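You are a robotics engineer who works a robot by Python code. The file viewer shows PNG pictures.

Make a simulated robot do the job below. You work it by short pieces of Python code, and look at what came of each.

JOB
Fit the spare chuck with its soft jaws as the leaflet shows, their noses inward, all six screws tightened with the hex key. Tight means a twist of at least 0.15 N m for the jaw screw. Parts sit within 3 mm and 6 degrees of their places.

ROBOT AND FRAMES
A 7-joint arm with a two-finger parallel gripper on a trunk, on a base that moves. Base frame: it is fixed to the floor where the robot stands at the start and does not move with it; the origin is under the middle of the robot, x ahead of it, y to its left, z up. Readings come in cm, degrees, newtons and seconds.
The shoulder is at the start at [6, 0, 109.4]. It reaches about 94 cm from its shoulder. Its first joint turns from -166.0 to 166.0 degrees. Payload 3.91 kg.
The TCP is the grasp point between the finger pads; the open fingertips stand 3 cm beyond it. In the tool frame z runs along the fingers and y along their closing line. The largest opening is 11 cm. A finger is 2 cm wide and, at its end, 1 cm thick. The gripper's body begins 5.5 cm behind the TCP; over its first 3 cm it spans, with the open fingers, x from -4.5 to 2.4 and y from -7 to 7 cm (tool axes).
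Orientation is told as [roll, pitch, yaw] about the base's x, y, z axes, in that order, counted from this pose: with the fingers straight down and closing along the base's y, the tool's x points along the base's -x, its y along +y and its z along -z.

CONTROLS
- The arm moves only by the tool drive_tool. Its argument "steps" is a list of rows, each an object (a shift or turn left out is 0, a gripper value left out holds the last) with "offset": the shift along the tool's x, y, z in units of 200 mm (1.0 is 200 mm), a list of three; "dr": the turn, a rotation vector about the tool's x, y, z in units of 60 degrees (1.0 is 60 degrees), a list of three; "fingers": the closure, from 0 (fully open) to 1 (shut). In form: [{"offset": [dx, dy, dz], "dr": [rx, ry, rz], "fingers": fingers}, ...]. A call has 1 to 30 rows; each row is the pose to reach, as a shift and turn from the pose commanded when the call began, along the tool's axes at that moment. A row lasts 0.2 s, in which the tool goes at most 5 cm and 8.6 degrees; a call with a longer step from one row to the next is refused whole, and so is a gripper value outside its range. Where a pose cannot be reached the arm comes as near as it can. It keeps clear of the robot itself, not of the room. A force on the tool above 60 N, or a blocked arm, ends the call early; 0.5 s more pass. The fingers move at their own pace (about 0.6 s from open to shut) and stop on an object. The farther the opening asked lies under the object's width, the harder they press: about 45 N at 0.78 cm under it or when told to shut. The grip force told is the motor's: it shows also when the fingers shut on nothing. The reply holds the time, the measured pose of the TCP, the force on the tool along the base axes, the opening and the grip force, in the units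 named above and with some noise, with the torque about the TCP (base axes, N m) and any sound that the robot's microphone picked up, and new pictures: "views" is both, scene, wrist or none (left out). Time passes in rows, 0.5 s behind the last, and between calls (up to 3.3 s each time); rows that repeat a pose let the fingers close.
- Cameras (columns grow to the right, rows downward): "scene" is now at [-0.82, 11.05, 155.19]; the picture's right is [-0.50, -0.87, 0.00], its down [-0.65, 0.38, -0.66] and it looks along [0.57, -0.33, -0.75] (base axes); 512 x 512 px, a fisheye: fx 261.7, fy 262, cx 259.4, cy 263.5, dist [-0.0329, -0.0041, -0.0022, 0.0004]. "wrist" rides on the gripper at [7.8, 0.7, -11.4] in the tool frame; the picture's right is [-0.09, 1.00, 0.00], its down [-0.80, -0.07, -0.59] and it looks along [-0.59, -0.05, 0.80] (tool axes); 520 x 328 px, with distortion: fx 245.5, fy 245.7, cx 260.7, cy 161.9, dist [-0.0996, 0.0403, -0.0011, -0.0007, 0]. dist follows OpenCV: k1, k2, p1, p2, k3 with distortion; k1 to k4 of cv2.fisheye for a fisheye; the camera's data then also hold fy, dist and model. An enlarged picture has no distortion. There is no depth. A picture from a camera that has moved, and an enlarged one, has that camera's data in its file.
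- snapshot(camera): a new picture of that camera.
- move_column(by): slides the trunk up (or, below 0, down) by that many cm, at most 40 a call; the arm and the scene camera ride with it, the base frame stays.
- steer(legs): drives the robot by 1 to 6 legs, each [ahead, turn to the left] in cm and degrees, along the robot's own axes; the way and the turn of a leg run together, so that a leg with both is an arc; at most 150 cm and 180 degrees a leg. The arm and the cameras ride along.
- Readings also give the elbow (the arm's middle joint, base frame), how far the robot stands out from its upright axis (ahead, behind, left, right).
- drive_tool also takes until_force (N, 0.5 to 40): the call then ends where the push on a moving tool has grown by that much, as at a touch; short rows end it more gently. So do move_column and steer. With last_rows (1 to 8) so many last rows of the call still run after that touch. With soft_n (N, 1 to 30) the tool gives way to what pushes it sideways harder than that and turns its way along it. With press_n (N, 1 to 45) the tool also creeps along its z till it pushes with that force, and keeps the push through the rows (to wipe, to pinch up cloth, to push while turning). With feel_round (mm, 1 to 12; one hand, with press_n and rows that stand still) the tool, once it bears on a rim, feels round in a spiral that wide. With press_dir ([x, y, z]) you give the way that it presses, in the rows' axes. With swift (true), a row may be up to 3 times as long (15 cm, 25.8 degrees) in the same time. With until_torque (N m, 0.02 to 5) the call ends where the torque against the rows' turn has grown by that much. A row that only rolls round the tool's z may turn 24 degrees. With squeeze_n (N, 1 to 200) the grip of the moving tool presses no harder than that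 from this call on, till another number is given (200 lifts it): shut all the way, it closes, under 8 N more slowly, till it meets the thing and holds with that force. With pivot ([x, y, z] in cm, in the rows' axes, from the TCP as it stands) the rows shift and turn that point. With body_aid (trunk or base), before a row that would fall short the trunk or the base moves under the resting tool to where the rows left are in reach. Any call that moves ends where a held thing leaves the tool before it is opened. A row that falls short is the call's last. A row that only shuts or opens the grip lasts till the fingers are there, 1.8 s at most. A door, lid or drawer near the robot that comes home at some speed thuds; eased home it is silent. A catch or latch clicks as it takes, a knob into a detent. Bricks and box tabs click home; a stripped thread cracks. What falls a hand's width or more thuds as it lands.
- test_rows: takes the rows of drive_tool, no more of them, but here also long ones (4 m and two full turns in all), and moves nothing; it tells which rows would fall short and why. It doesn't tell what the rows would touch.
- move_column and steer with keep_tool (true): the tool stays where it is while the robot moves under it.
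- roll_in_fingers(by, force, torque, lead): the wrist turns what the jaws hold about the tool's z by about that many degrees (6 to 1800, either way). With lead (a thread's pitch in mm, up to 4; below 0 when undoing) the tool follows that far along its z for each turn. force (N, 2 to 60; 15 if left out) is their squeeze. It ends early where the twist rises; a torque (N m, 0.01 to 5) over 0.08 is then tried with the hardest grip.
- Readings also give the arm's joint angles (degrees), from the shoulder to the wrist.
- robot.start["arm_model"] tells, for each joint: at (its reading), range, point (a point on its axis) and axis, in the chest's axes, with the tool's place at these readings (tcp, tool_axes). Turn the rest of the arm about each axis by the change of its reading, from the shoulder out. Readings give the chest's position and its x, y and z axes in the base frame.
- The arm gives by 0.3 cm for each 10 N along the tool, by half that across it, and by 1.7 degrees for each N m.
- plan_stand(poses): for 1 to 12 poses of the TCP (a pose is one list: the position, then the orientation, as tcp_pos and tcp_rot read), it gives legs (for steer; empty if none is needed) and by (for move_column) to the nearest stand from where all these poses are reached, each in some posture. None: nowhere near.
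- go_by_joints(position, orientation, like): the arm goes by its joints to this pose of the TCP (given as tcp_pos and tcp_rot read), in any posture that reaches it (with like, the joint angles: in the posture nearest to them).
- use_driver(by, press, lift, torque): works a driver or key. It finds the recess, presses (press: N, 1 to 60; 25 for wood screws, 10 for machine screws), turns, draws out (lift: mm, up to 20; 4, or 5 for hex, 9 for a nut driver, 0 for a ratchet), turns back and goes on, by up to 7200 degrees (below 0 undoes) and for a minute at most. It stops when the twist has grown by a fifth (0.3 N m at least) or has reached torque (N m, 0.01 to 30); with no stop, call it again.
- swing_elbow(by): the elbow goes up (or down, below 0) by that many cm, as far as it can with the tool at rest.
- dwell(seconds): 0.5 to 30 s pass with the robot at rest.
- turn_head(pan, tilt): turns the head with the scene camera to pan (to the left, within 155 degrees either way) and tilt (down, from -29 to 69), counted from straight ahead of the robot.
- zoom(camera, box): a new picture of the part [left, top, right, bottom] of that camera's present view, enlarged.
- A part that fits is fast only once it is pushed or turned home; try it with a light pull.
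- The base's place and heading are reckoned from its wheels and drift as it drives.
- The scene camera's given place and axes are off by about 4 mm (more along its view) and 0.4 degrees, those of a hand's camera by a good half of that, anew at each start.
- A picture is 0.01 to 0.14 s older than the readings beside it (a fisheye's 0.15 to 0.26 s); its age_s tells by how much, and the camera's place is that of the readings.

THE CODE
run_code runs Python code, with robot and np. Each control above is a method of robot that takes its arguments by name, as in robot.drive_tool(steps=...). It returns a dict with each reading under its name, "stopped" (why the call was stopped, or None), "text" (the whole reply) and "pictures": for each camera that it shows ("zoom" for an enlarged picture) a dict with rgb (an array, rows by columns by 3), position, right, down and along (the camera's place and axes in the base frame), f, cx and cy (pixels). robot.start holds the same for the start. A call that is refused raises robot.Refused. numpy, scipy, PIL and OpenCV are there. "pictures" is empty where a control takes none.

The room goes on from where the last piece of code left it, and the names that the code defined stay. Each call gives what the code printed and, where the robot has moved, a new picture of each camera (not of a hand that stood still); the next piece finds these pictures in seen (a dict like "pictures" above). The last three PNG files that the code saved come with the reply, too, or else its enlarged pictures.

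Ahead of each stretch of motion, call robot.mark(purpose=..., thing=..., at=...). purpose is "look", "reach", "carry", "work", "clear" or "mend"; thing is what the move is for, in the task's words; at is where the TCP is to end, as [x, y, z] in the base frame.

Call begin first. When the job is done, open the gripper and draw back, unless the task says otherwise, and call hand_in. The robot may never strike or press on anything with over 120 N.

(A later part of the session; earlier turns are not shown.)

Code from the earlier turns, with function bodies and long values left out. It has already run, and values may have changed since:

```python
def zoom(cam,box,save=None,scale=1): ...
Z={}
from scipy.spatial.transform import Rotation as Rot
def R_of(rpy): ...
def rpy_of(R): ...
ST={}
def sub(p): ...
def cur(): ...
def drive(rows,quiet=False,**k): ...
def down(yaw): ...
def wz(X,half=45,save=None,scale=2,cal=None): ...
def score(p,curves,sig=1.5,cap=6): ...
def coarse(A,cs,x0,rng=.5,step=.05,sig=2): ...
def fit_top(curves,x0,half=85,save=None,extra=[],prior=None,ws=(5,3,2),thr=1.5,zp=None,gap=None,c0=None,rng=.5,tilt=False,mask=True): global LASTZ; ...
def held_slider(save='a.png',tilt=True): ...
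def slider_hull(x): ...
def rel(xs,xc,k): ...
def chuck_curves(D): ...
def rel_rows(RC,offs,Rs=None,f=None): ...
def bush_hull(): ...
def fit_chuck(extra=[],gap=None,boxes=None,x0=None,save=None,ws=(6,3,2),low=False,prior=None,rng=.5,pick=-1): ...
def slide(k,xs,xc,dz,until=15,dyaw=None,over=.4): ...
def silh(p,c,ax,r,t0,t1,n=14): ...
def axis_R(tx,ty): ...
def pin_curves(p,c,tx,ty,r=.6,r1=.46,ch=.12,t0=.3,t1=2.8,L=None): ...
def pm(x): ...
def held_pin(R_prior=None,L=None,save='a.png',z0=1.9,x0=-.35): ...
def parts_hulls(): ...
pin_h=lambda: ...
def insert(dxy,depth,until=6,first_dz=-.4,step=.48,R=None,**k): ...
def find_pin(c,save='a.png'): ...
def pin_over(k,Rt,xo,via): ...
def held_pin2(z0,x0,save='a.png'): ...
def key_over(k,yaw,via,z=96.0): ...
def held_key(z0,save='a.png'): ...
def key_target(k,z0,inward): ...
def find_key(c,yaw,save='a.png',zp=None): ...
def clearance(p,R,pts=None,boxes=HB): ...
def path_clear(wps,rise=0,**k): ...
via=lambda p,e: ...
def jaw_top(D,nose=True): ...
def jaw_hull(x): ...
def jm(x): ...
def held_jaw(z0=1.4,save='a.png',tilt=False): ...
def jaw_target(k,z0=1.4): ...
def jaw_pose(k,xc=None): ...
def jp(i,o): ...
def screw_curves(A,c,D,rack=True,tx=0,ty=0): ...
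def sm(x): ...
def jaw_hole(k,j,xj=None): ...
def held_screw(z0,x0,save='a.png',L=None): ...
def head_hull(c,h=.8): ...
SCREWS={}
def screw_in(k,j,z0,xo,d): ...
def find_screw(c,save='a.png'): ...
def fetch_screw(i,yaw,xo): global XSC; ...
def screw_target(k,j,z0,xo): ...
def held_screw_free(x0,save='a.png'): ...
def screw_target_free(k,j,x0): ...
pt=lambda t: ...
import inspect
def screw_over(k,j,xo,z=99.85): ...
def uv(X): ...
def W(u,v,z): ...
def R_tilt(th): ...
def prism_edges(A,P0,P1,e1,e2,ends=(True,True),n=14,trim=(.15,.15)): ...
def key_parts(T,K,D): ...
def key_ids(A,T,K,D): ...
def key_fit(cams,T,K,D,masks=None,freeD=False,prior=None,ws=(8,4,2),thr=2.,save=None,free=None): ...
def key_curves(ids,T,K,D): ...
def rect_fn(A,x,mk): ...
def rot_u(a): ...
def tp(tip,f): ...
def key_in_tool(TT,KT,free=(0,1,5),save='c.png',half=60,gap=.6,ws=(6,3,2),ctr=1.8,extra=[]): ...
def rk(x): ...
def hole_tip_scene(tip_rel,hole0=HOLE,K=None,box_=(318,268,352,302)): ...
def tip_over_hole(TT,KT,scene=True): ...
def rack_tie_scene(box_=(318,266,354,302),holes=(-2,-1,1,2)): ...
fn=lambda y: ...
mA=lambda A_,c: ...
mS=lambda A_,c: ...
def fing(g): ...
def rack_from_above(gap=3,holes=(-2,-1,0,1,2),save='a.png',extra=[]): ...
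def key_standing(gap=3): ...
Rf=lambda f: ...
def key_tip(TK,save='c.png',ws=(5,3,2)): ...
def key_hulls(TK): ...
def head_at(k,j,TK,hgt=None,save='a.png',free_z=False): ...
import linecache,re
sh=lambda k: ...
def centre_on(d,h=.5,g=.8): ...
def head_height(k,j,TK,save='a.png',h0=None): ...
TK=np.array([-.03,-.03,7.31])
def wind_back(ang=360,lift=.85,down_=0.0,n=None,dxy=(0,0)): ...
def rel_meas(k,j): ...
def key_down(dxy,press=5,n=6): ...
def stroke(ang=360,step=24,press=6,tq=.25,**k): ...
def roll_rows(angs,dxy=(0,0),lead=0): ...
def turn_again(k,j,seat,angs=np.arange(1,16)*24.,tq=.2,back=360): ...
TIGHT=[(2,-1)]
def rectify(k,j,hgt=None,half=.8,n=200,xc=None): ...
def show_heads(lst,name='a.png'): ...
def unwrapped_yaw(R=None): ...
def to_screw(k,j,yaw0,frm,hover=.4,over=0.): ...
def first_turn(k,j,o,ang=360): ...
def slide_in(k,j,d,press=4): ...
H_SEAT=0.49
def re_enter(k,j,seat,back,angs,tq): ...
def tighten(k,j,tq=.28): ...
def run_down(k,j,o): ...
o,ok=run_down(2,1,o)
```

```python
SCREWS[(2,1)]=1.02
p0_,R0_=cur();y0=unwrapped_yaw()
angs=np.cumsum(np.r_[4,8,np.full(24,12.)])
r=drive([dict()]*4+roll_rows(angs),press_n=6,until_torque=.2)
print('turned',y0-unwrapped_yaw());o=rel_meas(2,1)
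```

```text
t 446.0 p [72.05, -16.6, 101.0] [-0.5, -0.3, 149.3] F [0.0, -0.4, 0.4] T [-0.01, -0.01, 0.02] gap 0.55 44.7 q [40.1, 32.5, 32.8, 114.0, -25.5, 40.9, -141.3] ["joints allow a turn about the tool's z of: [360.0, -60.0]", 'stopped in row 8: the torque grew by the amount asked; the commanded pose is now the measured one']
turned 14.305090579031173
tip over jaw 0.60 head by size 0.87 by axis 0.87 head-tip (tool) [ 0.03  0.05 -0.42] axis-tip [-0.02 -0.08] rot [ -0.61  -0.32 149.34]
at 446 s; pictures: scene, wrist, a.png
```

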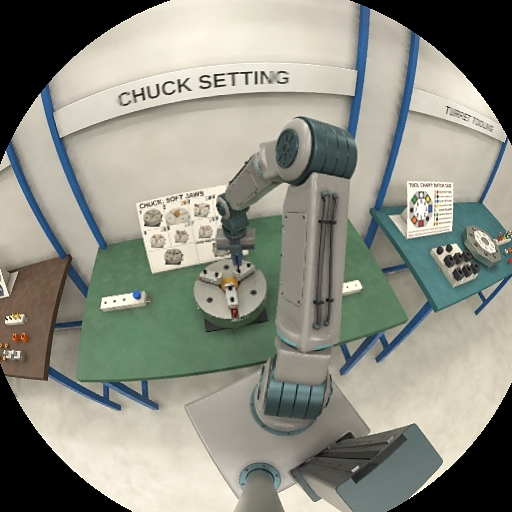

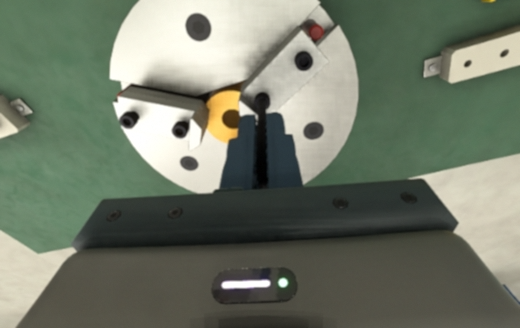

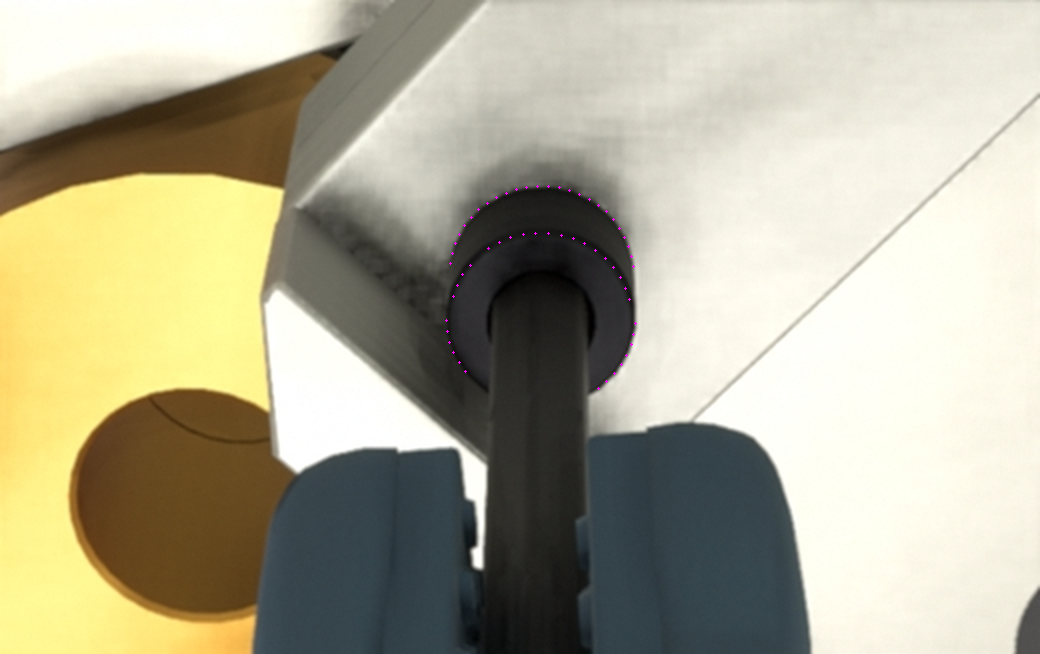

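```python
print(tighten(2,1))
SCREWS[(2,1)]=.95
show_heads([(0,1),(0,-1),(1,1)],'b.png')
```

```text
t 447.6 p [72.2, -16.52, 101.05] [-0.2, 0.1, 145.7] F [0.3, -0.2, 0.8] T [-0.01, -0.03, 0.07] gap 0.56 44.8 q [39.1, 32.0, 31.7, 114.4, -25.1, 40.2, -137.8] ["joints allow a turn about the tool's z of: [360.0, -70.0]", 'stopped in row 6: the torque grew by the amount asked; the commanded pose is now the measured one']
slow turn 3.7
tip over jaw 0.59 head by size 0.93 by axis 0.83 head-tip (tool) [ 0.04  0.06 -0.43] axis-tip [-0.02 -0.07] rot [ -0.44  -0.05 145.61]
True
at 448 s; pictures: scene, wrist, a.png, b.png
```

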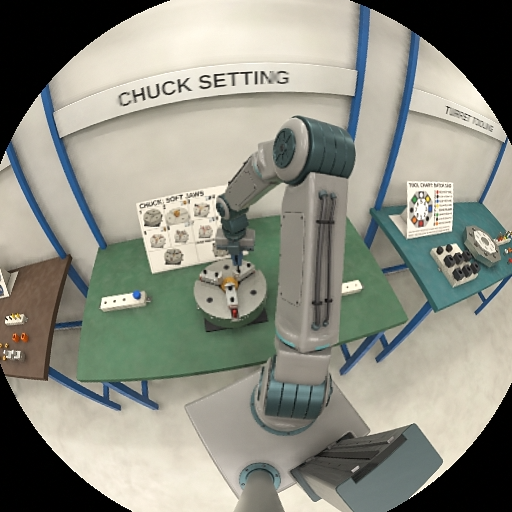

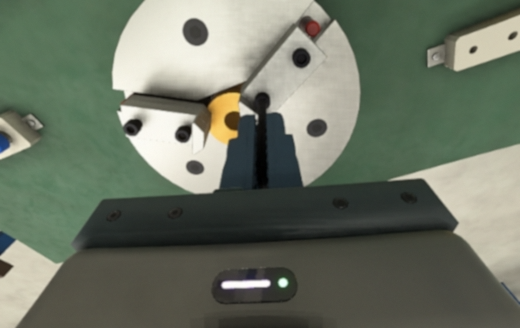

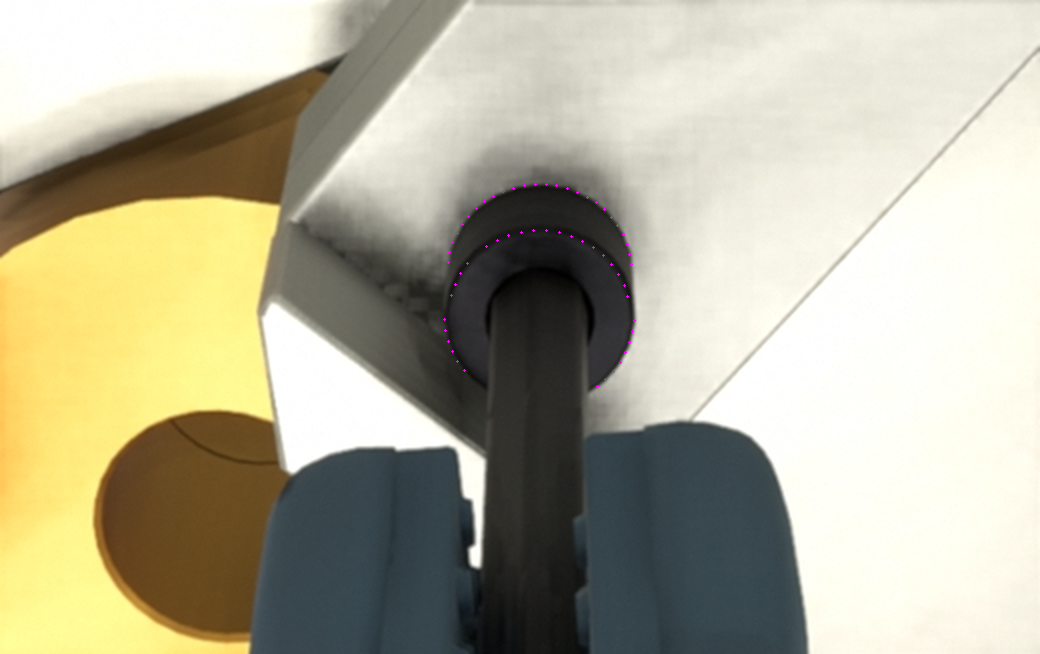

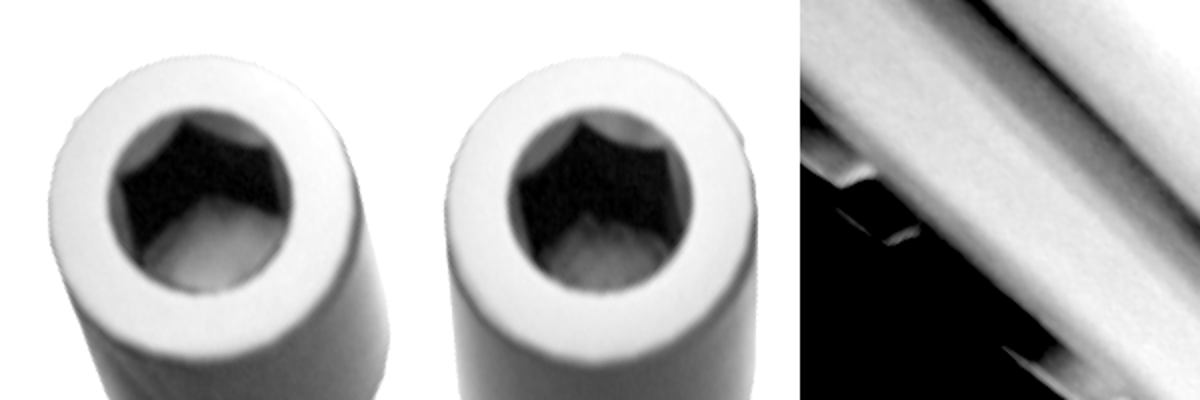

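```python
src=inspect.getsource(to_screw).replace('1.33+hover','1.5+hover').replace('SCREWS[(k,j)]=1.33','SCREWS[(k,j)]=1.5').replace('hover=.4','hover=.35')
linecache.cache['to_screw_src']=(len(src),None,src.splitlines(True),'to_screw_src');exec(compile(src,'to_screw_src','exec'))
for kj in[(0,1),(0,-1),(1,1),(1,-1)]: SCREWS[kj]=1.5
o=to_screw(0,1,162,(2,1),over=.6)
```

```text
tip over jaw 0.59 head by size 0.95 by axis 0.84 head-tip (tool) [ 0.01  0.06 -0.36] axis-tip [-0.02 -0.07] rot [ -0.44  -0.05 145.61]
t 449.9 p [74.31, -9.69, 102.28] [-0.3, 0.2, 161.8] F [0.6, 0.2, -0.7] T [0.01, 0.01, 0.02] gap 0.55 45.6 q [33.4, 33.1, 36.5, 111.9, -27.8, 43.6, -142.8] ["joints allow a turn about the tool's z of: [360.0, -60.0]"]
tip over jaw 1.77 head by size 1.41 by axis 1.38 head-tip (tool) [-0.09  0.06  0.27] axis-tip [-0.14 -0.  ] rot [ -0.26   0.07 161.83]
at 450 s; pictures: scene, wrist, a.png
```

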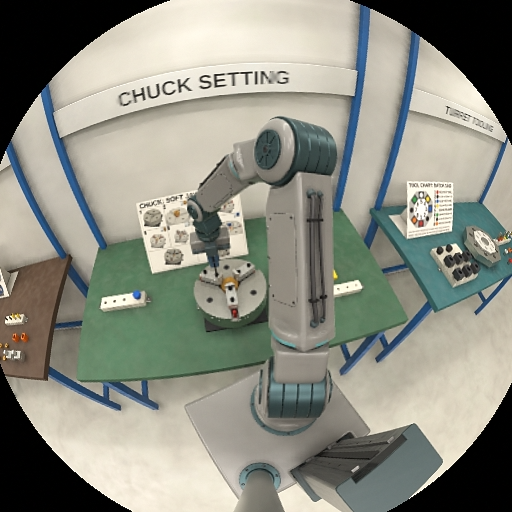

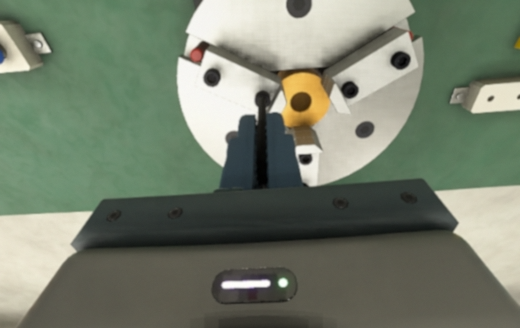

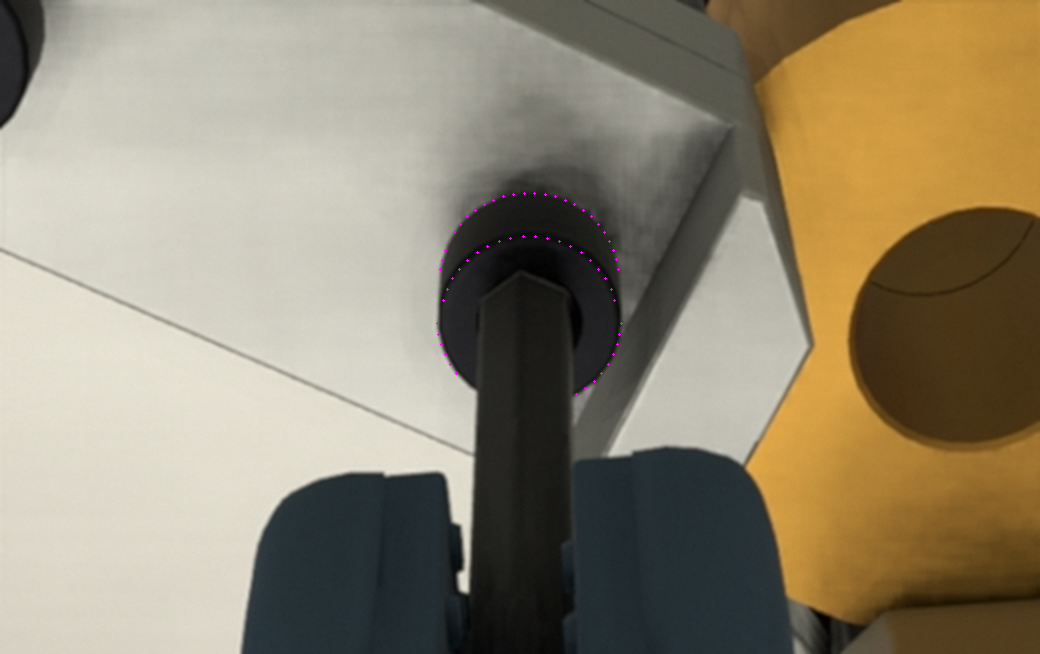

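```python
BIAS=np.array([.015,.025])
def first_turn(k,j,o,gain=.6):
    d=o['d'][:2]-BIAS;d=d*gain*(np.hypot(*d)>.03)
    r=key_down(d,press=5,n=5);o=rel_meas(k,j)
    for _ in range(2):
        if o['tip_h']<1.28: break
        d=o['d'][:2]-BIAS+[.4*(o['tip_h']-SCREWS[(k,j)]),0];print('on the rim; slide',d);o=slide_in(k,j,d)
    if o['tip_h']>1.28: print('NOT IN');return o,False
    r=stroke(360,press=8,tq=.2);o2=rel_meas(k,j);o2['stopped']=r['stopped'];SCREWS[(k,j)]=o2['tip_h']+.45;print('sank',o['tip_h']-o2['tip_h']);return o2,not r['stopped']
o,ok=first_turn(0,1,o)
```

```text
t 451.0 p [74.25, -9.53, 102.02] [-0.5, 0.6, 161.8] F [1.6, 0.9, 5.6] T [0.0, -0.1, 0.0] gap 0.55 44.9 q [33.3, 33.1, 36.4, 112.3, -28.1, 42.9, -142.5] ['mean force: [1.11, 0.4, 5.66]', "joints allow a turn about the tool's z of: [360.0, -60.0]"]
tip over jaw 1.58 head by size 1.43 by axis 1.39 head-tip (tool) [-0.06  0.12  0.08] axis-tip [-0.11  0.05] rot [ -0.46   0.47 161.76]
on the rim; slide [-0.04  0.09]
t 452.6 p [74.12, -9.55, 101.55] [-0.3, 0.2, 161.8] F [0.0, -0.8, 0.1] T [0.05, -0.03, 0.01] gap 0.55 45.2 q [33.1, 33.6, 36.1, 112.3, -28.3, 42.8, -142.4] ['mean force: [0.46, 0.53, -0.07]', "joints allow a turn about the tool's z of: [360.0, -60.0]"]
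tip over jaw 1.18 head by size 1.42 by axis 1.36 head-tip (tool) [ 0.03  0.04 -0.32] axis-tip [-0.02 -0.04] rot [ -0.35   0.05 161.78]
t 456.8 p [74.17, -9.51, 101.32] [-0.5, 0.3, 161.6] F [-0.2, 2.2, 7.5] T [0.13, 0.0, 0.01] gap 0.55 45.2 q [-34.3, 40.0, -51.3, 112.4, 42.8, 48.4, 157.3] ["joints allow a turn about the tool's z of: [30.0, -360.0]"]
tip over jaw 0.99 head by size 1.29 by axis 1.24 head-tip (tool) [ 0.07  0.04 -0.51] axis-tip [-0.03 -0.06] rot [ -0.56   0.16 161.55]
sank 0.19494135911770627
at 457 s; pictures: scene, wrist, a.png
```

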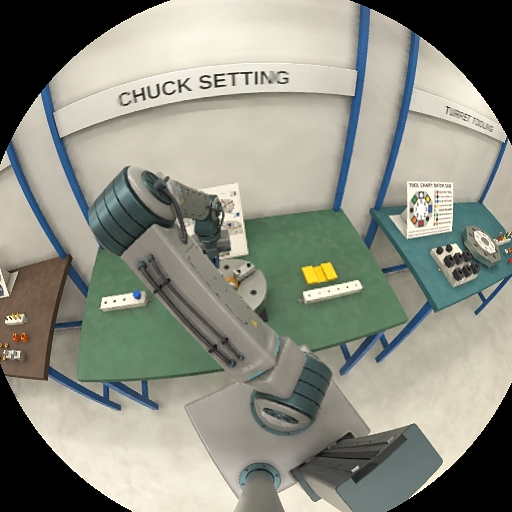

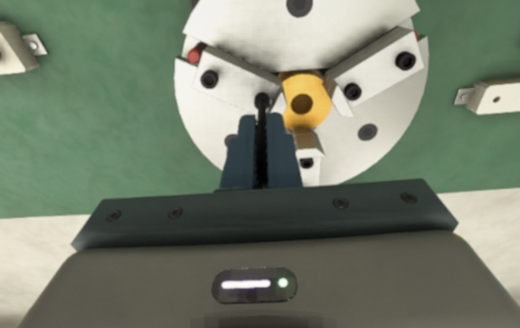

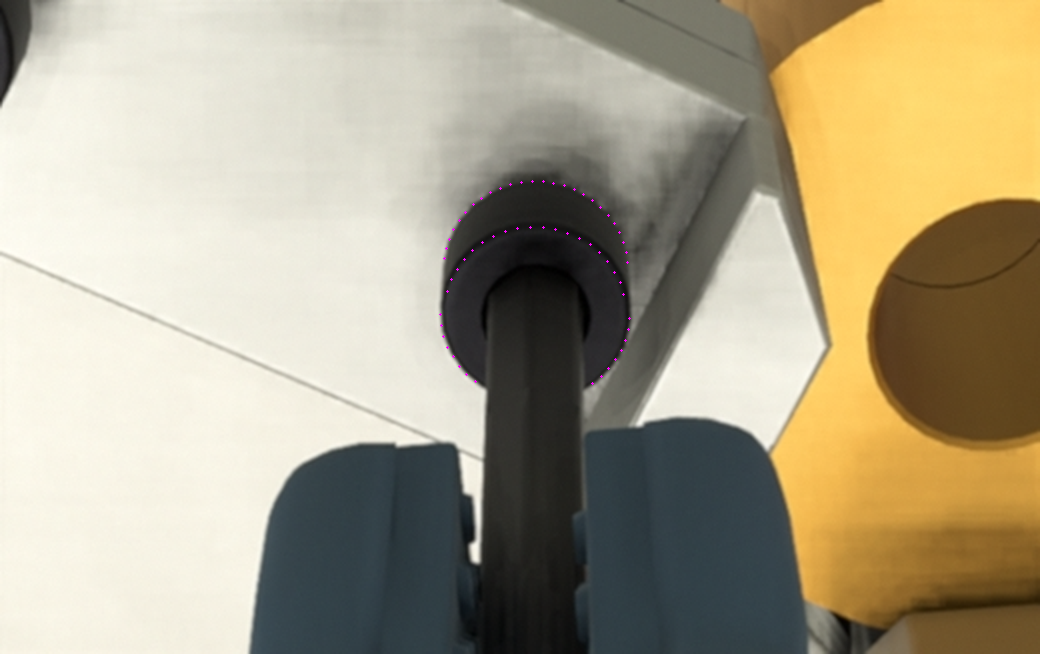

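```python
def fast(a): n=int(np.ceil(a/24));return np.arange(1,n+1)*a/n
def re_enter(k,j,seat,back,angs,tq):
    if wind_back(back,lift=.95) is None: return None
    o=rel_meas(k,j);d=(o['dax']-seat['dax'])[:2] if back==360 else o['d'][:2]-BIAS;print('slide',d,'(by head',o['d'][:2]-BIAS,')')
    d=d*.8*(np.hypot(*d)>.03);rows=roll_rows(angs,d,lead=5)
    t=robot.test_rows(steps=rows)['text']
    if 'every row is in reach' not in t: print('NOT MOVED',t);return None
    r=drive(rows,press_n=6,until_torque=tq)
    o=rel_meas(k,j);o['stopped']=r['stopped'];SCREWS[(k,j)]=o['tip_h']+.45;return o
def tighten(k,j,tq=.28):
    p0,R0=cur();rows=[dict()]+roll_rows(np.arange(1,30)*2.5)
    r=drive(rows,press_n=6,until_torque=tq)
    p,R=cur();a=np.degrees(Rot.from_matrix(R0.T@R).as_rotvec())[2];print('slow turn',round(a,1));o=rel_meas(k,j)
    if r['stopped'] and 'torque' in r['stopped']: TIGHT.append((k,j));SCREWS[(k,j)]=.95;return True
    return False
def run_down(k,j,o,plan_=((360,360),(360,370),(420,340))):
    for back,a in plan_:
        h0=o['tip_h'];o2=re_enter(k,j,o,back,fast(a),.2)
        if o2 is None: return o,False
        o=o2
        if o['stopped']: print('TORQUE STOP');return o,False
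        if abs((h0-o['tip_h'])-a/360*.125)>.07: print('UNEXPECTED',h0-o['tip_h']);return o,False
    return o,True
o,ok=run_down(0,1,o)
if ok: print(tighten(0,1))
```

```text
t 460.9 p [74.23, -9.69, 102.06] [-0.7, 0.1, 161.9] F [0.5, 0.5, -1.6] T [-0.01, -0.01, 0.0] gap 0.55 44.7 q [33.9, 33.3, 36.8, 112.1, -27.6, 43.4, -143.4] ["joints allow a turn about the tool's z of: [360.0, -60.0]"]
tip over jaw 1.66 head by size 1.60 by axis 1.19 head-tip (tool) [ 0.06 -0.05  0.22] axis-tip [-0.03 -0.13] rot [ -0.73  -0.07 161.87]
slide [ 0.   -0.07] (by head [ 0.04 -0.07] )
t 466.0 p [74.3, -9.51, 101.29] [0.0, 0.1, 161.8] F [0.0, 0.3, 4.0] T [0.0, 0.05, 0.01] gap 0.55 44.9 q [-34.4, 40.4, -51.4, 112.1, 42.6, 48.7, 157.4] ["joints allow a turn about the tool's z of: [30.0, -360.0]"]
tip over jaw 0.87 head by size 1.19 by axis 1.11 head-tip (tool) [ 0.1   0.04 -0.57] axis-tip [-0.02 -0.04] rot [ -0.22  -0.23 161.83]
t 470.2 p [74.18, -9.41, 102.16] [-0.2, 0.0, 161.6] F [-0.5, 0.2, -0.1] T [-0.03, 0.0, 0.0] gap 0.55 44.8 q [33.2, 33.2, 36.4, 112.1, -27.9, 43.4, -142.5] ["joints allow a turn about the tool's z of: [360.0, -60.0]"]
tip over jaw 1.59 head by size 1.38 by axis 1.09 head-tip (tool) [0.1  0.14 0.27] axis-tip [0.01 0.07] rot [ -0.24   0.09 161.58]
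slide [0.03 0.12] (by head [0.08 0.11] )
t 475.3 p [74.2, -9.45, 101.26] [-0.4, 0.1, 152.0] F [1.0, 1.5, 6.0] T [0.08, -0.06, 0.0] gap 0.55 44.7 q [-35.7, 41.5, -53.5, 112.5, 45.1, 49.3, 165.1] ["joints allow a turn about the tool's z of: [20.0, -360.0]"]
tip over jaw 0.73 head by size 1.06 by axis 0.95 head-tip (tool) [ 0.12  0.03 -0.58] axis-tip [-0.03 -0.03] rot [ -0.53   0.03 152.02]
Traceback (most recent call last):
  File "code160", line 24, in <module>
    o,ok=run_down(0,1,o)
         ~~~~~~~~^^^^^^^
  File "code160", line 18, in run_down
    h0=o['tip_h'];o2=re_enter(k,j,o,back,fast(a),.2)
                     ~~~~~~~~^^^^^^^^^^^^^^^^^^^^^^^
  File "code160", line 3, in re_enter
    if wind_back(back,lift=.95) is None: return None
       ~~~~~~~~~^^^^^^^^^^^^^^^
  File "code144", line 5, in wind_back
    t=robot.test_rows(steps=rows)['text']
      ~~~~~~~~~~~~~~~^^^^^^^^^^^^
Refused: -7.0 is not a number from -6.66667 to 6.66667
at 475 s; pictures: scene, wrist, a.png
```

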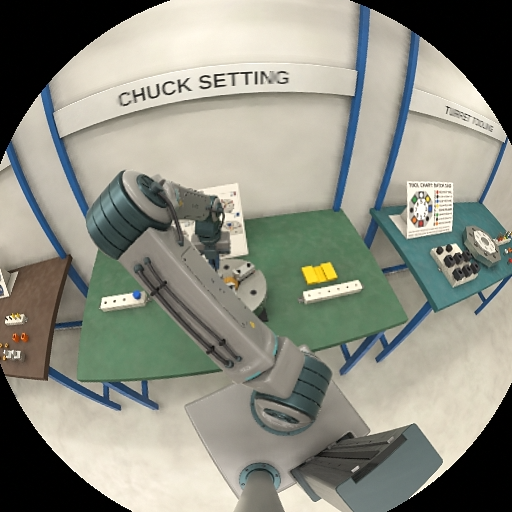

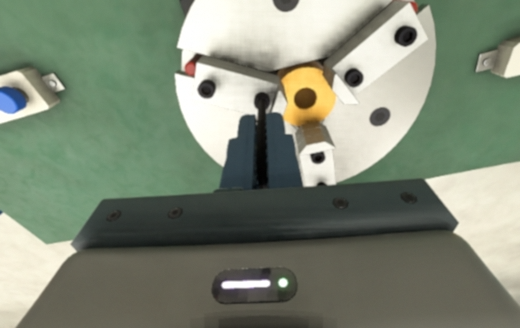

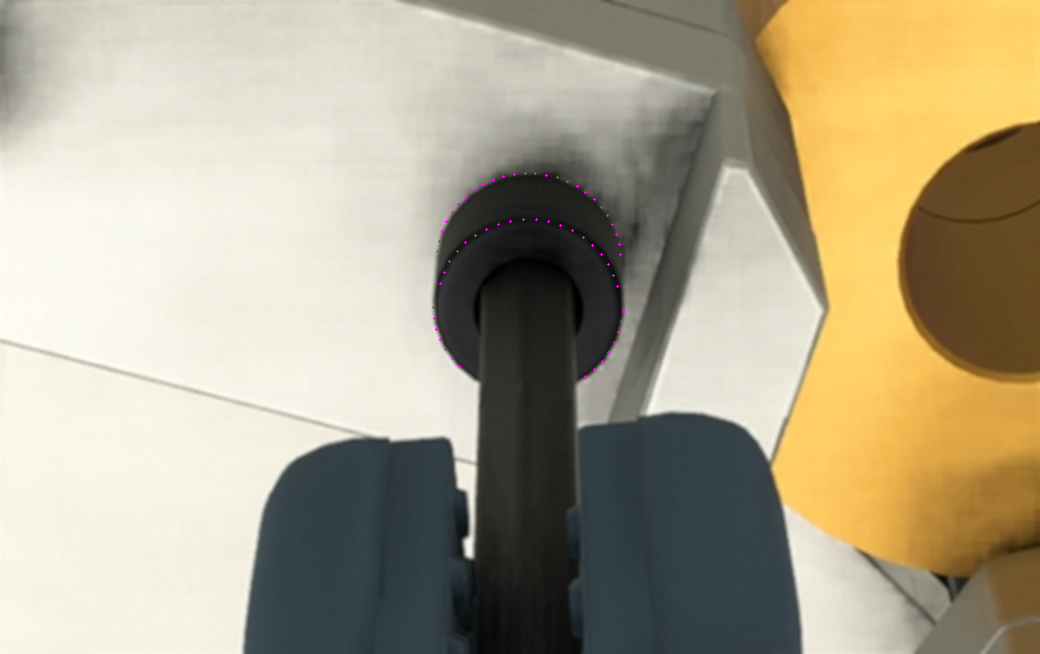

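```python
def wind_back(ang=360,lift=.85):
    a1=min(ang,360) if ang<=400 else ang-120
    n=int(np.ceil(a1/24));rows=[dict(offset=[0,0,-lift*f/20]) for f in(.5,1)]+[dict(offset=[0,0,-lift/20],dr=[0,0,-a1*i/n/60]) for i in range(1,n+1)]
    for rows in [rows]+([[dict(dr=[0,0,-a/60]) for a in fast(ang-a1)]] if ang>a1 else []):
        t=robot.test_rows(steps=rows)['text']
        if 'every row is in reach' not in t: print('NOT MOVED',t);return None
        r=drive(rows)
    return r
o=rel_meas(0,1);SCREWS[(0,1)]=1.06
BIAS=np.array([.03,.03])
o,ok=run_down(0,1,o,((420,340),))
if ok: print(tighten(0,1))
```

```text
tip over jaw 0.73 head by size 1.03 by axis 0.96 head-tip (tool) [ 0.06  0.03 -0.45] axis-tip [-0.03 -0.03] rot [ -0.53   0.03 152.02]
t 478.8 p [74.23, -9.58, 101.89] [-0.2, -0.1, 91.9] F [1.0, -0.2, -0.9] T [0.01, 0.03, 0.01] gap 0.55 45.3 q [20.0, 29.6, 19.0, 112.1, -14.2, 40.3, -84.6] ["joints allow a turn about the tool's z of: [320.0, -130.0]"]
t 480.3 p [74.13, -9.61, 101.92] [-0.5, 0.3, -148.0] F [0.1, -0.7, 0.3] T [0.01, -0.02, 0.02] gap 0.55 44.6 q [52.2, 48.6, 65.3, 111.9, -53.4, 57.1, -173.1] ["joints allow a turn about the tool's z of: [360.0, -10.0]"]
tip over jaw 1.52 head by size 1.02 by axis 1.00 head-tip (tool) [ 0.07 -0.03  0.46] axis-tip [ 0.06 -0.14] rot [  -0.64    0.26 -148.  ]
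slide [ 0.04 -0.06] (by head [ 0.04 -0.06] )
t 485.1 p [74.21, -9.63, 101.1] [0.4, 0.2, -128.4] F [0.0, -1.1, 5.3] T [-0.08, 0.02, 0.03] gap 0.55 44.5 q [-11.6, 30.8, -20.3, 112.4, 16.2, 39.2, 109.5] ["joints allow a turn about the tool's z of: [100.0, -350.0]"]
tip over jaw 0.64 head by size 0.90 by axis 1.00 head-tip (tool) [ 0.05  0.03 -0.42] axis-tip [ 0.03 -0.07] rot [   0.34    0.04 -128.42]
t 489.7 p [74.17, -9.63, 101.09] [-0.4, 0.4, -156.7] F [-0.4, 0.0, -0.2] T [0.03, 0.06, 0.07] gap 0.55 45.6 q [-16.8, 31.9, -27.2, 112.4, 22.7, 40.6, 132.1] ["joints allow a turn about the tool's z of: [70.0, -360.0]", 'stopped in row 13: the torque grew by the amount asked; the commanded pose is now the measured one']
slow turn 28.2
tip over jaw 0.62 head by size 0.90 by axis 0.95 head-tip (tool) [ 0.06  0.05 -0.46] axis-tip [ 0.   -0.01] rot [  -0.35    0.4  -156.66]
True
at 490 s; pictures: scene, wrist, a.png
```

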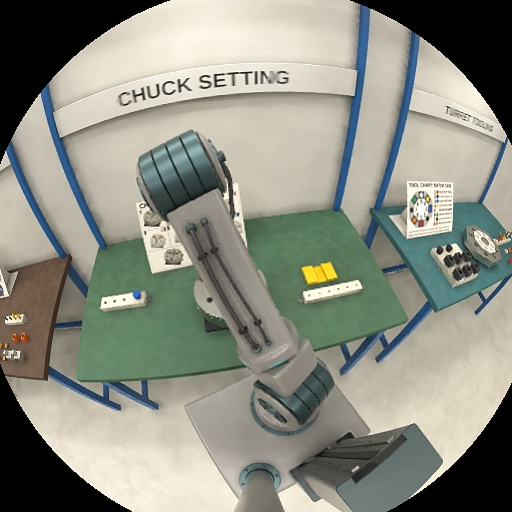

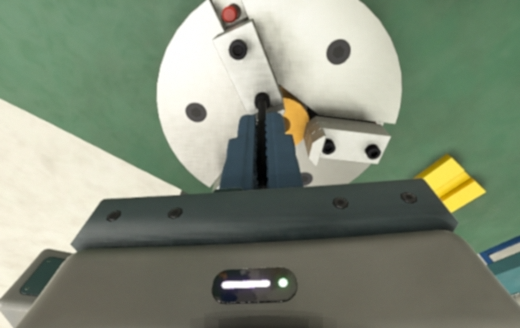

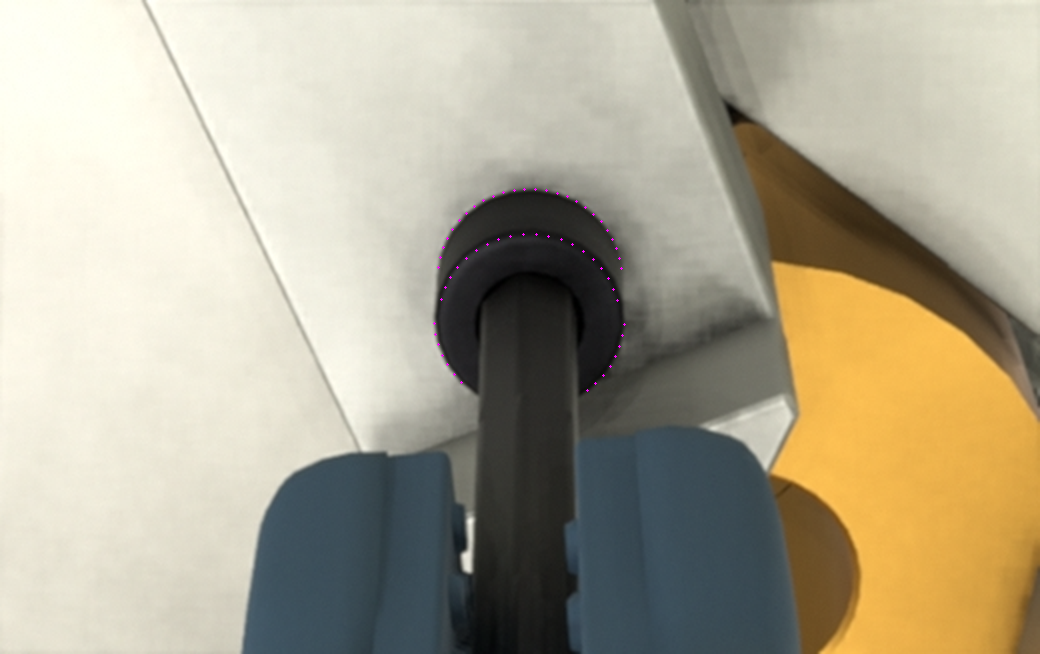

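```python
o=to_screw(0,-1,162,(0,1),over=.1)
t_=key_tip(TK,save='b.png',ws=(3,2));print(t_,TK)
for a in(380,390,399):
    print(a,robot.test_rows(steps=[dict(offset=[0,0,.05],dr=[0,0,x/60]) for x in fast(a)])['text'][:150])
```

```text
tip over jaw 0.62 head by size 0.88 by axis 0.94 head-tip (tool) [ 0.01  0.04 -0.33] axis-tip [ 0.   -0.01] rot [  -0.35    0.4  -156.66]
t 493.7 p [77.34, -6.69, 102.25] [-0.7, 0.1, 162.2] F [0.7, -1.2, -0.6] T [0.01, 0.02, -0.02] gap 0.55 45.2 q [37.0, 41.3, 48.7, 105.6, -38.6, 50.9, -132.2] ["joints allow a turn about the tool's z of: [360.0, -60.0]"]
tip over jaw 1.85 head by size 1.38 by axis 1.19 head-tip (tool) [0.07 0.04 0.35] axis-tip [-0.04 -0.05] rot [ -0.97  -0.09 162.12]
fit [0.173, -0.024, 1.626] sd [0.006, 0.007, 0.286] n 34 44 med 0.48
[ 0.17 -0.02  7.31] [-0.03 -0.03  7.31]
380 every row is in reach
390 every row is in reach
399 would fall short: row 17 (row 17: joint 7 at its end (1 is at the shoulder); short by 0.0 cm and 7.0 degrees; another posture of the arm reaches the l
at 494 s; pictures: scene, wrist, a.png, b.png
```

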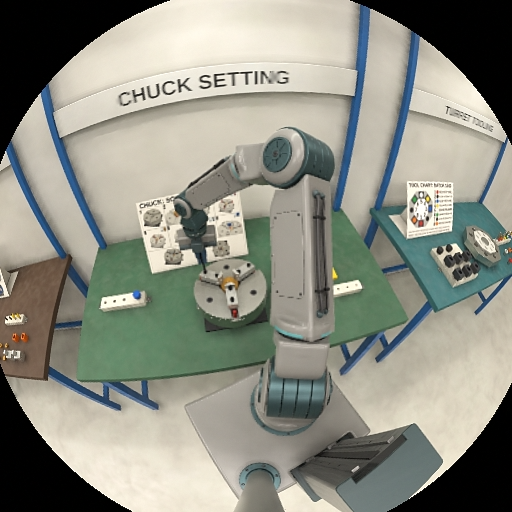

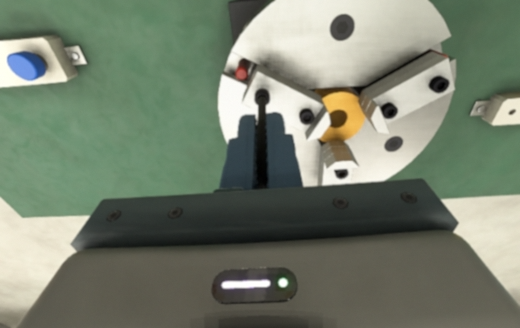

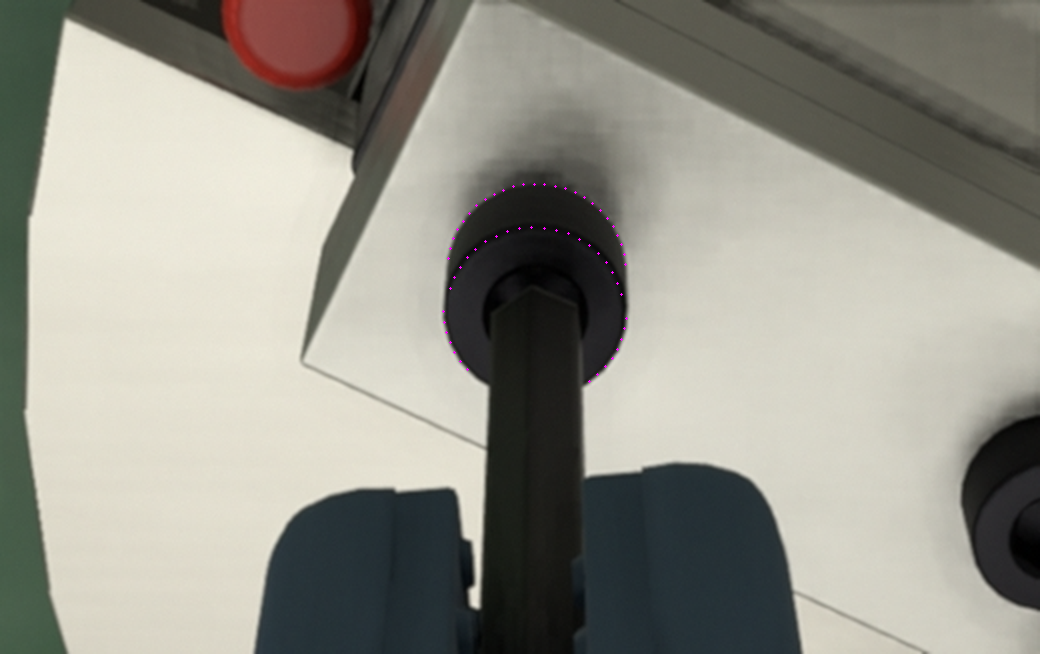

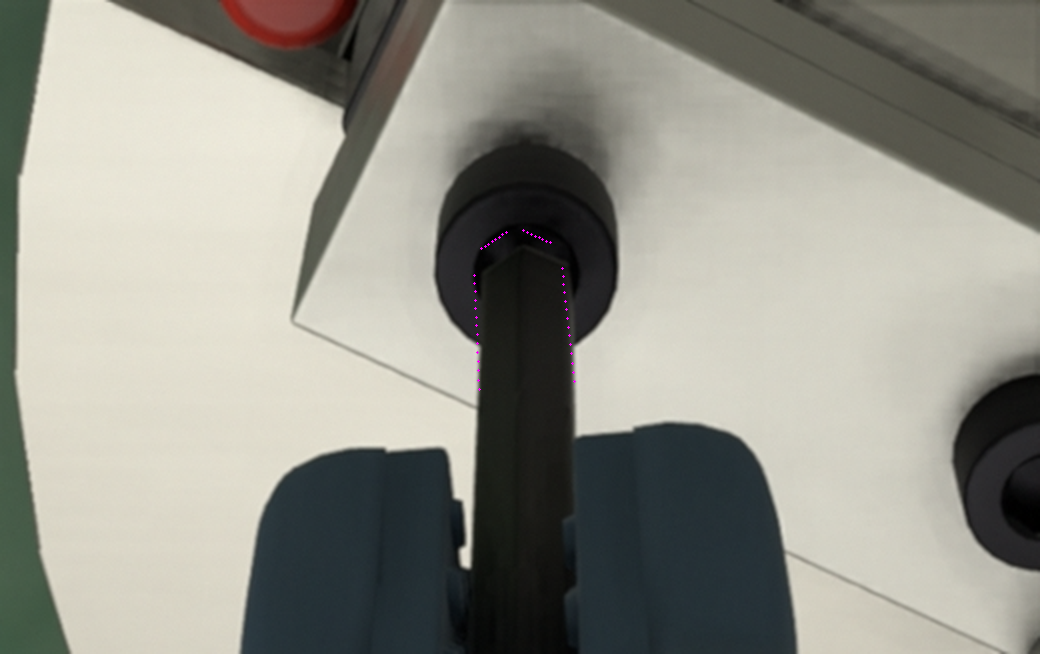

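```python
TK=np.array([.02,0.,7.43]);BIAS=np.zeros(2)
for kj in[(0,-1),(1,1),(1,-1)]: SCREWS[kj]=1.45
o=rel_meas(0,-1)
def level_in(k,j,o,gain=.7):
    p,R=cur();Rm=R_of(np.r_[(rpy_of(R)[:2]+np.array(ST['tcp_rot'][:2]))/2,rpy_of(R)[2]]);Rv=down(rpy_of(R)[2])
    dr=np.degrees(Rot.from_matrix(Rm.T@Rv).as_rotvec())*.8;dr[2]=0
    if np.linalg.norm(dr)<.25: dr*=0
    d=o['d'][:2]-BIAS;d=d*gain*(np.hypot(*d)>.03);print('level',dr,'slide',d)
    rows=[dict(offset=[d[0]*f/20,d[1]*f/20,0],dr=(dr*f/60).tolist()) for f in(.6,1,1,1,1)]
    drive(rows,press_n=5,pivot=TK.tolist());return rel_meas(k,j)
def first_turn(k,j,o,a=360):
    o=level_in(k,j,o)
    for _ in range(2):
        if o['tip_h']<1.22: break
        d=o['d'][:2]-BIAS+[.4*(o['tip_h']-SCREWS[(k,j)]),0];print('on the rim; slide',d);o=slide_in(k,j,d)
    if o['tip_h']>1.22: print('NOT IN');return o,False
    r=stroke(a,press=8,tq=.2);o2=rel_meas(k,j);o2['stopped']=r['stopped'];SCREWS[(k,j)]=o2['tip_h']+.45;print('sank',o['tip_h']-o2['tip_h']);return o2,not r['stopped']
o,ok=first_turn(0,-1,o)
```

```text
tip over jaw 1.73 head by size 1.38 by axis 1.21 head-tip (tool) [-0.01  0.01  0.28] axis-tip [-0.09 -0.08] rot [ -0.97  -0.09 162.12]
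level [-0.67 -0.    0.  ] slide [-0.  0.]
t 494.9 p [77.57, -6.5, 101.56] [0.3, 0.4, 162.1] F [1.0, 0.7, 3.7] T [-0.04, 0.01, 0.02] gap 0.54 45.0 q [35.5, 41.7, 47.4, 105.7, -39.9, 50.6, -130.8] ['mean force: [0.77, -0.24, 0.9]', "joints allow a turn about the tool's z of: [360.0, -60.0]"]
tip over jaw 1.03 head by size 1.38 by axis 1.24 head-tip (tool) [-0.05  0.01 -0.42] axis-tip [-0.14 -0.09] rot [  0.26   0.31 162.04]
t 499.0 p [77.53, -6.73, 101.39] [-0.2, 0.2, 162.1] F [0.2, -0.1, 6.7] T [0.05, -0.03, 0.02] gap 0.54 45.0 q [-30.3, 39.7, -42.2, 105.6, 35.1, 48.4, 168.1] ["joints allow a turn about the tool's z of: [20.0, -360.0]"]
tip over jaw 0.91 head by size 1.28 by axis 1.09 head-tip (tool) [ 0.01  0.02 -0.54] axis-tip [-0.14 -0.08] rot [ -0.2    0.04 162.08]
sank 0.12385771396650114
at 499 s; pictures: scene, wrist, a.png
```

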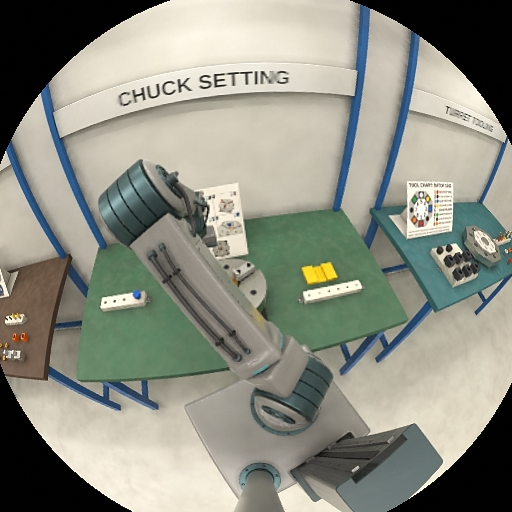

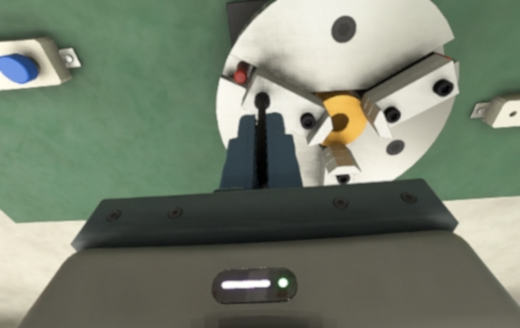

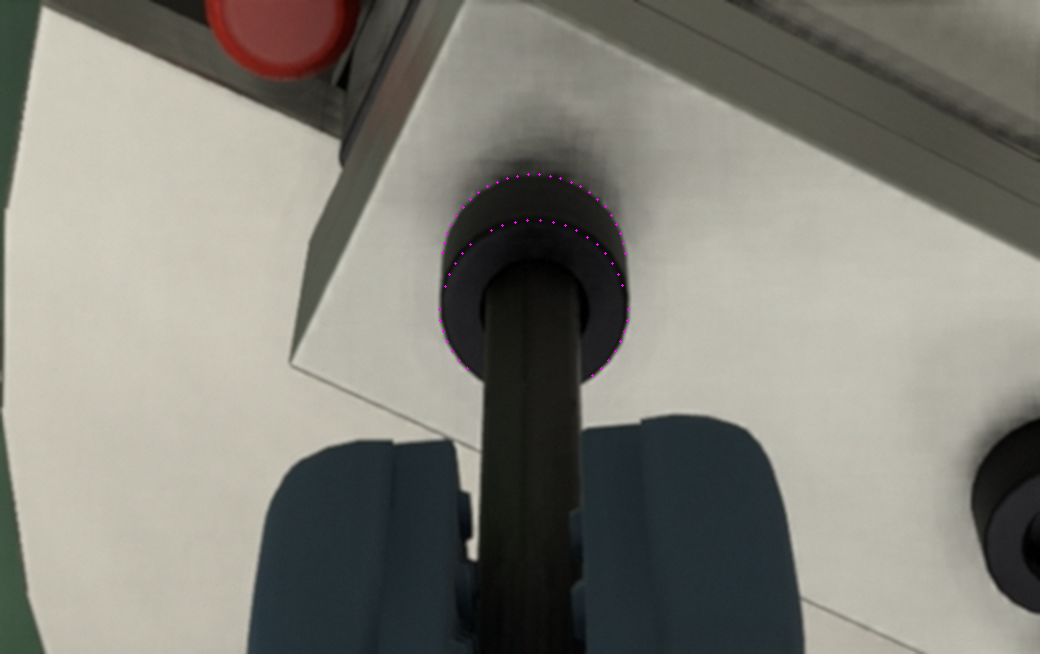

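```python
def tighten(k,j,tq=.28,amax=72):
    p0,R0=cur();rows=[dict()]+roll_rows(np.arange(2.5,amax+.1,2.5))
    while 'every row is in reach' not in robot.test_rows(steps=rows)['text']: rows=rows[:-1]
    print('room',rows[-1]['dr'][2]*60)
    r=drive(rows,press_n=6,until_torque=tq)
    p,R=cur();a=np.degrees(Rot.from_matrix(R0.T@R).as_rotvec())[2];print('slow turn',round(a,1));o=rel_meas(k,j)
    if r['stopped'] and 'torque' in r['stopped']: TIGHT.append((k,j));SCREWS[(k,j)]=.95;return True
    return False
o,ok=run_down(0,-1,o,((360,360),(360,360),(360,352)))
if ok: print(tighten(0,-1))
```

```text
t 502.8 p [77.67, -6.58, 102.17] [0.2, 0.1, 161.9] F [0.8, -0.3, -0.3] T [0.0, -0.02, -0.05] gap 0.54 44.8 q [31.1, 38.4, 40.8, 105.3, -33.0, 48.7, -136.0] ["joints allow a turn about the tool's z of: [360.0, -60.0]"]
tip over jaw 1.58 head by size 1.27 by axis 1.07 head-tip (tool) [-0.05  0.03  0.22] axis-tip [-0.15 -0.07] rot [  0.1   -0.07 161.93]
slide [-0.02  0.01] (by head [-0.05  0.03] )
t 507.8 p [77.64, -6.67, 101.42] [-0.1, 0.2, 162.0] F [0.0, 0.9, 4.6] T [0.0, 0.03, 0.01] gap 0.54 44.9 q [-33.8, 42.1, -47.5, 105.7, 40.0, 50.2, 164.4] ["joints allow a turn about the tool's z of: [20.0, -360.0]"]
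tip over jaw 0.80 head by size 1.15 by axis 0.95 head-tip (tool) [ 0.02  0.   -0.56] axis-tip [-0.14 -0.1 ] rot [ -0.12   0.08 162.13]
t 511.7 p [77.47, -6.59, 102.15] [0.1, 0.1, 162.0] F [-0.4, 0.4, -0.6] T [0.0, 0.01, -0.02] gap 0.54 44.5 q [29.9, 37.9, 39.1, 105.4, -31.7, 48.0, -137.2] ["joints allow a turn about the tool's z of: [360.0, -60.0]"]
tip over jaw 1.52 head by size 1.35 by axis 0.95 head-tip (tool) [-0.05  0.07  0.28] axis-tip [-0.17 -0.04] rot [ -0.08  -0.   162.05]
slide [-0.02  0.05] (by head [-0.05  0.07] )
t 516.8 p [77.61, -6.69, 101.24] [-0.2, 0.1, 162.0] F [-0.3, 0.4, 4.0] T [0.05, 0.01, -0.03] gap 0.54 45.2 q [-34.5, 42.9, -48.7, 105.6, 41.3, 51.0, 163.5] ["joints allow a turn about the tool's z of: [20.0, -360.0]"]
tip over jaw 0.71 head by size 1.07 by axis 0.88 head-tip (tool) [ 0.02 -0.   -0.53] axis-tip [-0.12 -0.1 ] rot [ -0.33  -0.03 161.91]
t 520.7 p [77.61, -6.72, 101.9] [0.1, 0.0, 161.9] F [-0.3, 0.0, 0.5] T [0.0, 0.01, 0.0] gap 0.51 45.1 q [29.3, 37.7, 38.0, 105.4, -30.9, 47.6, -137.6] ["joints allow a turn about the tool's z of: [360.0, -60.0]"]
tip over jaw 1.40 head by size 1.03 by axis 0.88 head-tip (tool) [-0.03  0.    0.24] axis-tip [-0.14 -0.09] rot [  0.09   0.01 161.83]
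slide [-0.01  0.01] (by head [-0.03  0.  ] )
t 525.7 p [77.53, -6.77, 101.07] [0.0, 0.0, 169.9] F [-0.8, 0.9, 5.4] T [0.06, 0.02, 0.01] gap 0.51 44.9 q [-34.0, 42.5, -47.8, 105.7, 40.5, 50.4, 156.2] ["joints allow a turn about the tool's z of: [30.0, -360.0]"]
tip over jaw 0.56 head by size 0.88 by axis 0.78 head-tip (tool) [ 0.05  0.   -0.6 ] axis-tip [-0.11 -0.09] rot [  0.01   0.04 169.94]
room 40.0
t 530.3 p [77.54, -6.74, 101.07] [-0.2, 0.3, 143.7] F [-0.5, -1.2, 0.0] T [-0.02, 0.0, 0.08] gap 0.56 45.2 q [-42.6, 51.4, -62.8, 105.8, 54.3, 58.9, 172.6] ["joints allow a turn about the tool's z of: [10.0, -360.0]", 'stopped in row 13: the torque grew by the amount asked; the commanded pose is now the measured one']
slow turn 26.2
tip over jaw 0.57 head by size 0.90 by axis 0.69 head-tip (tool) [-0.01  0.01 -0.43] axis-tip [-0.14 -0.05] rot [ -0.17   0.17 143.73]
True
at 530 s; pictures: scene, wrist, a.png
```

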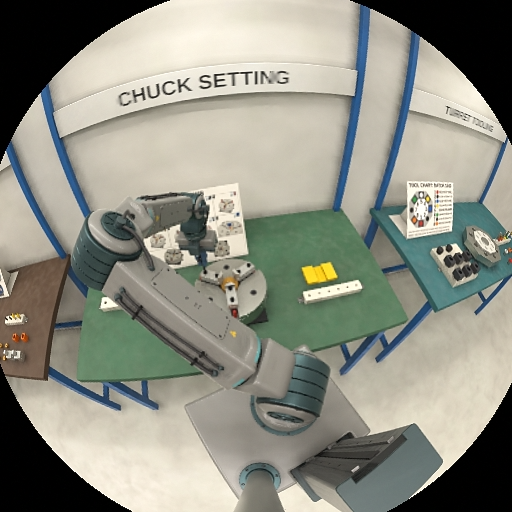

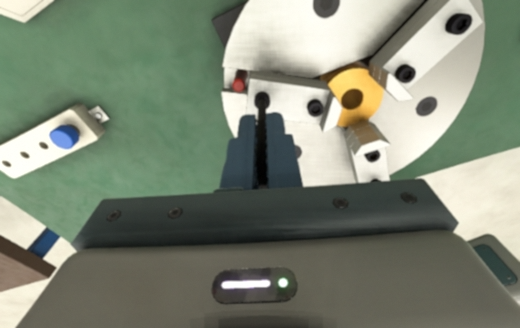

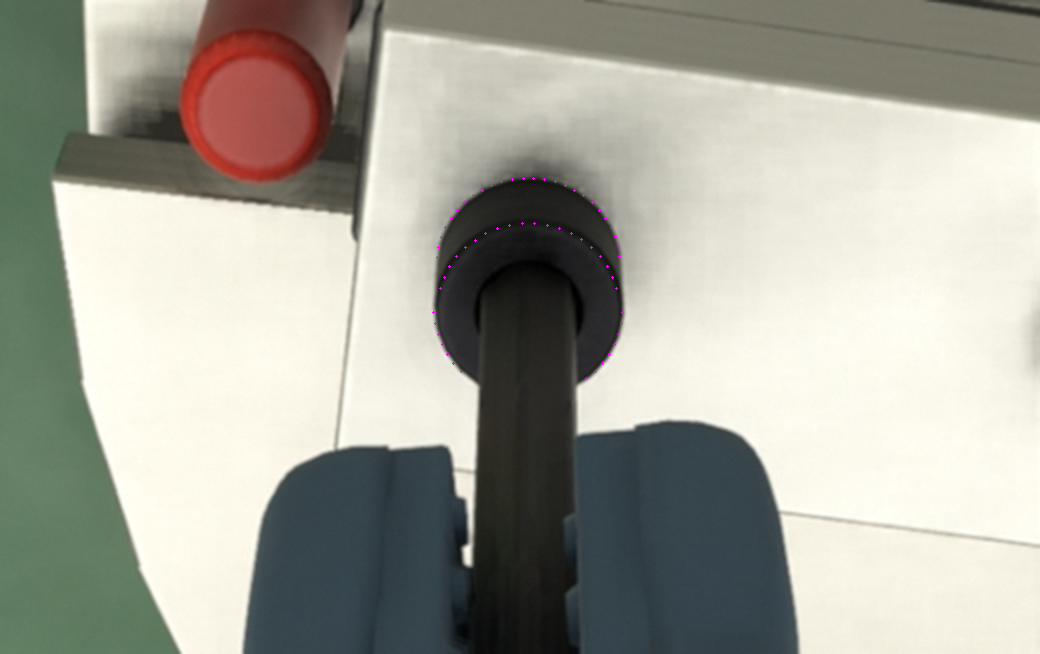

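```python
show_heads([(1,1),(0,1),(2,1)],'b.png')
Z['w4_plug']=wz([89.3,19.7,84],44,'a.png');Z['s4_plug']=sub(zoom('scene',[112,275,162,325],'c.png'))
```

```text
at 530 s; pictures: b.png, a.png, c.png
```

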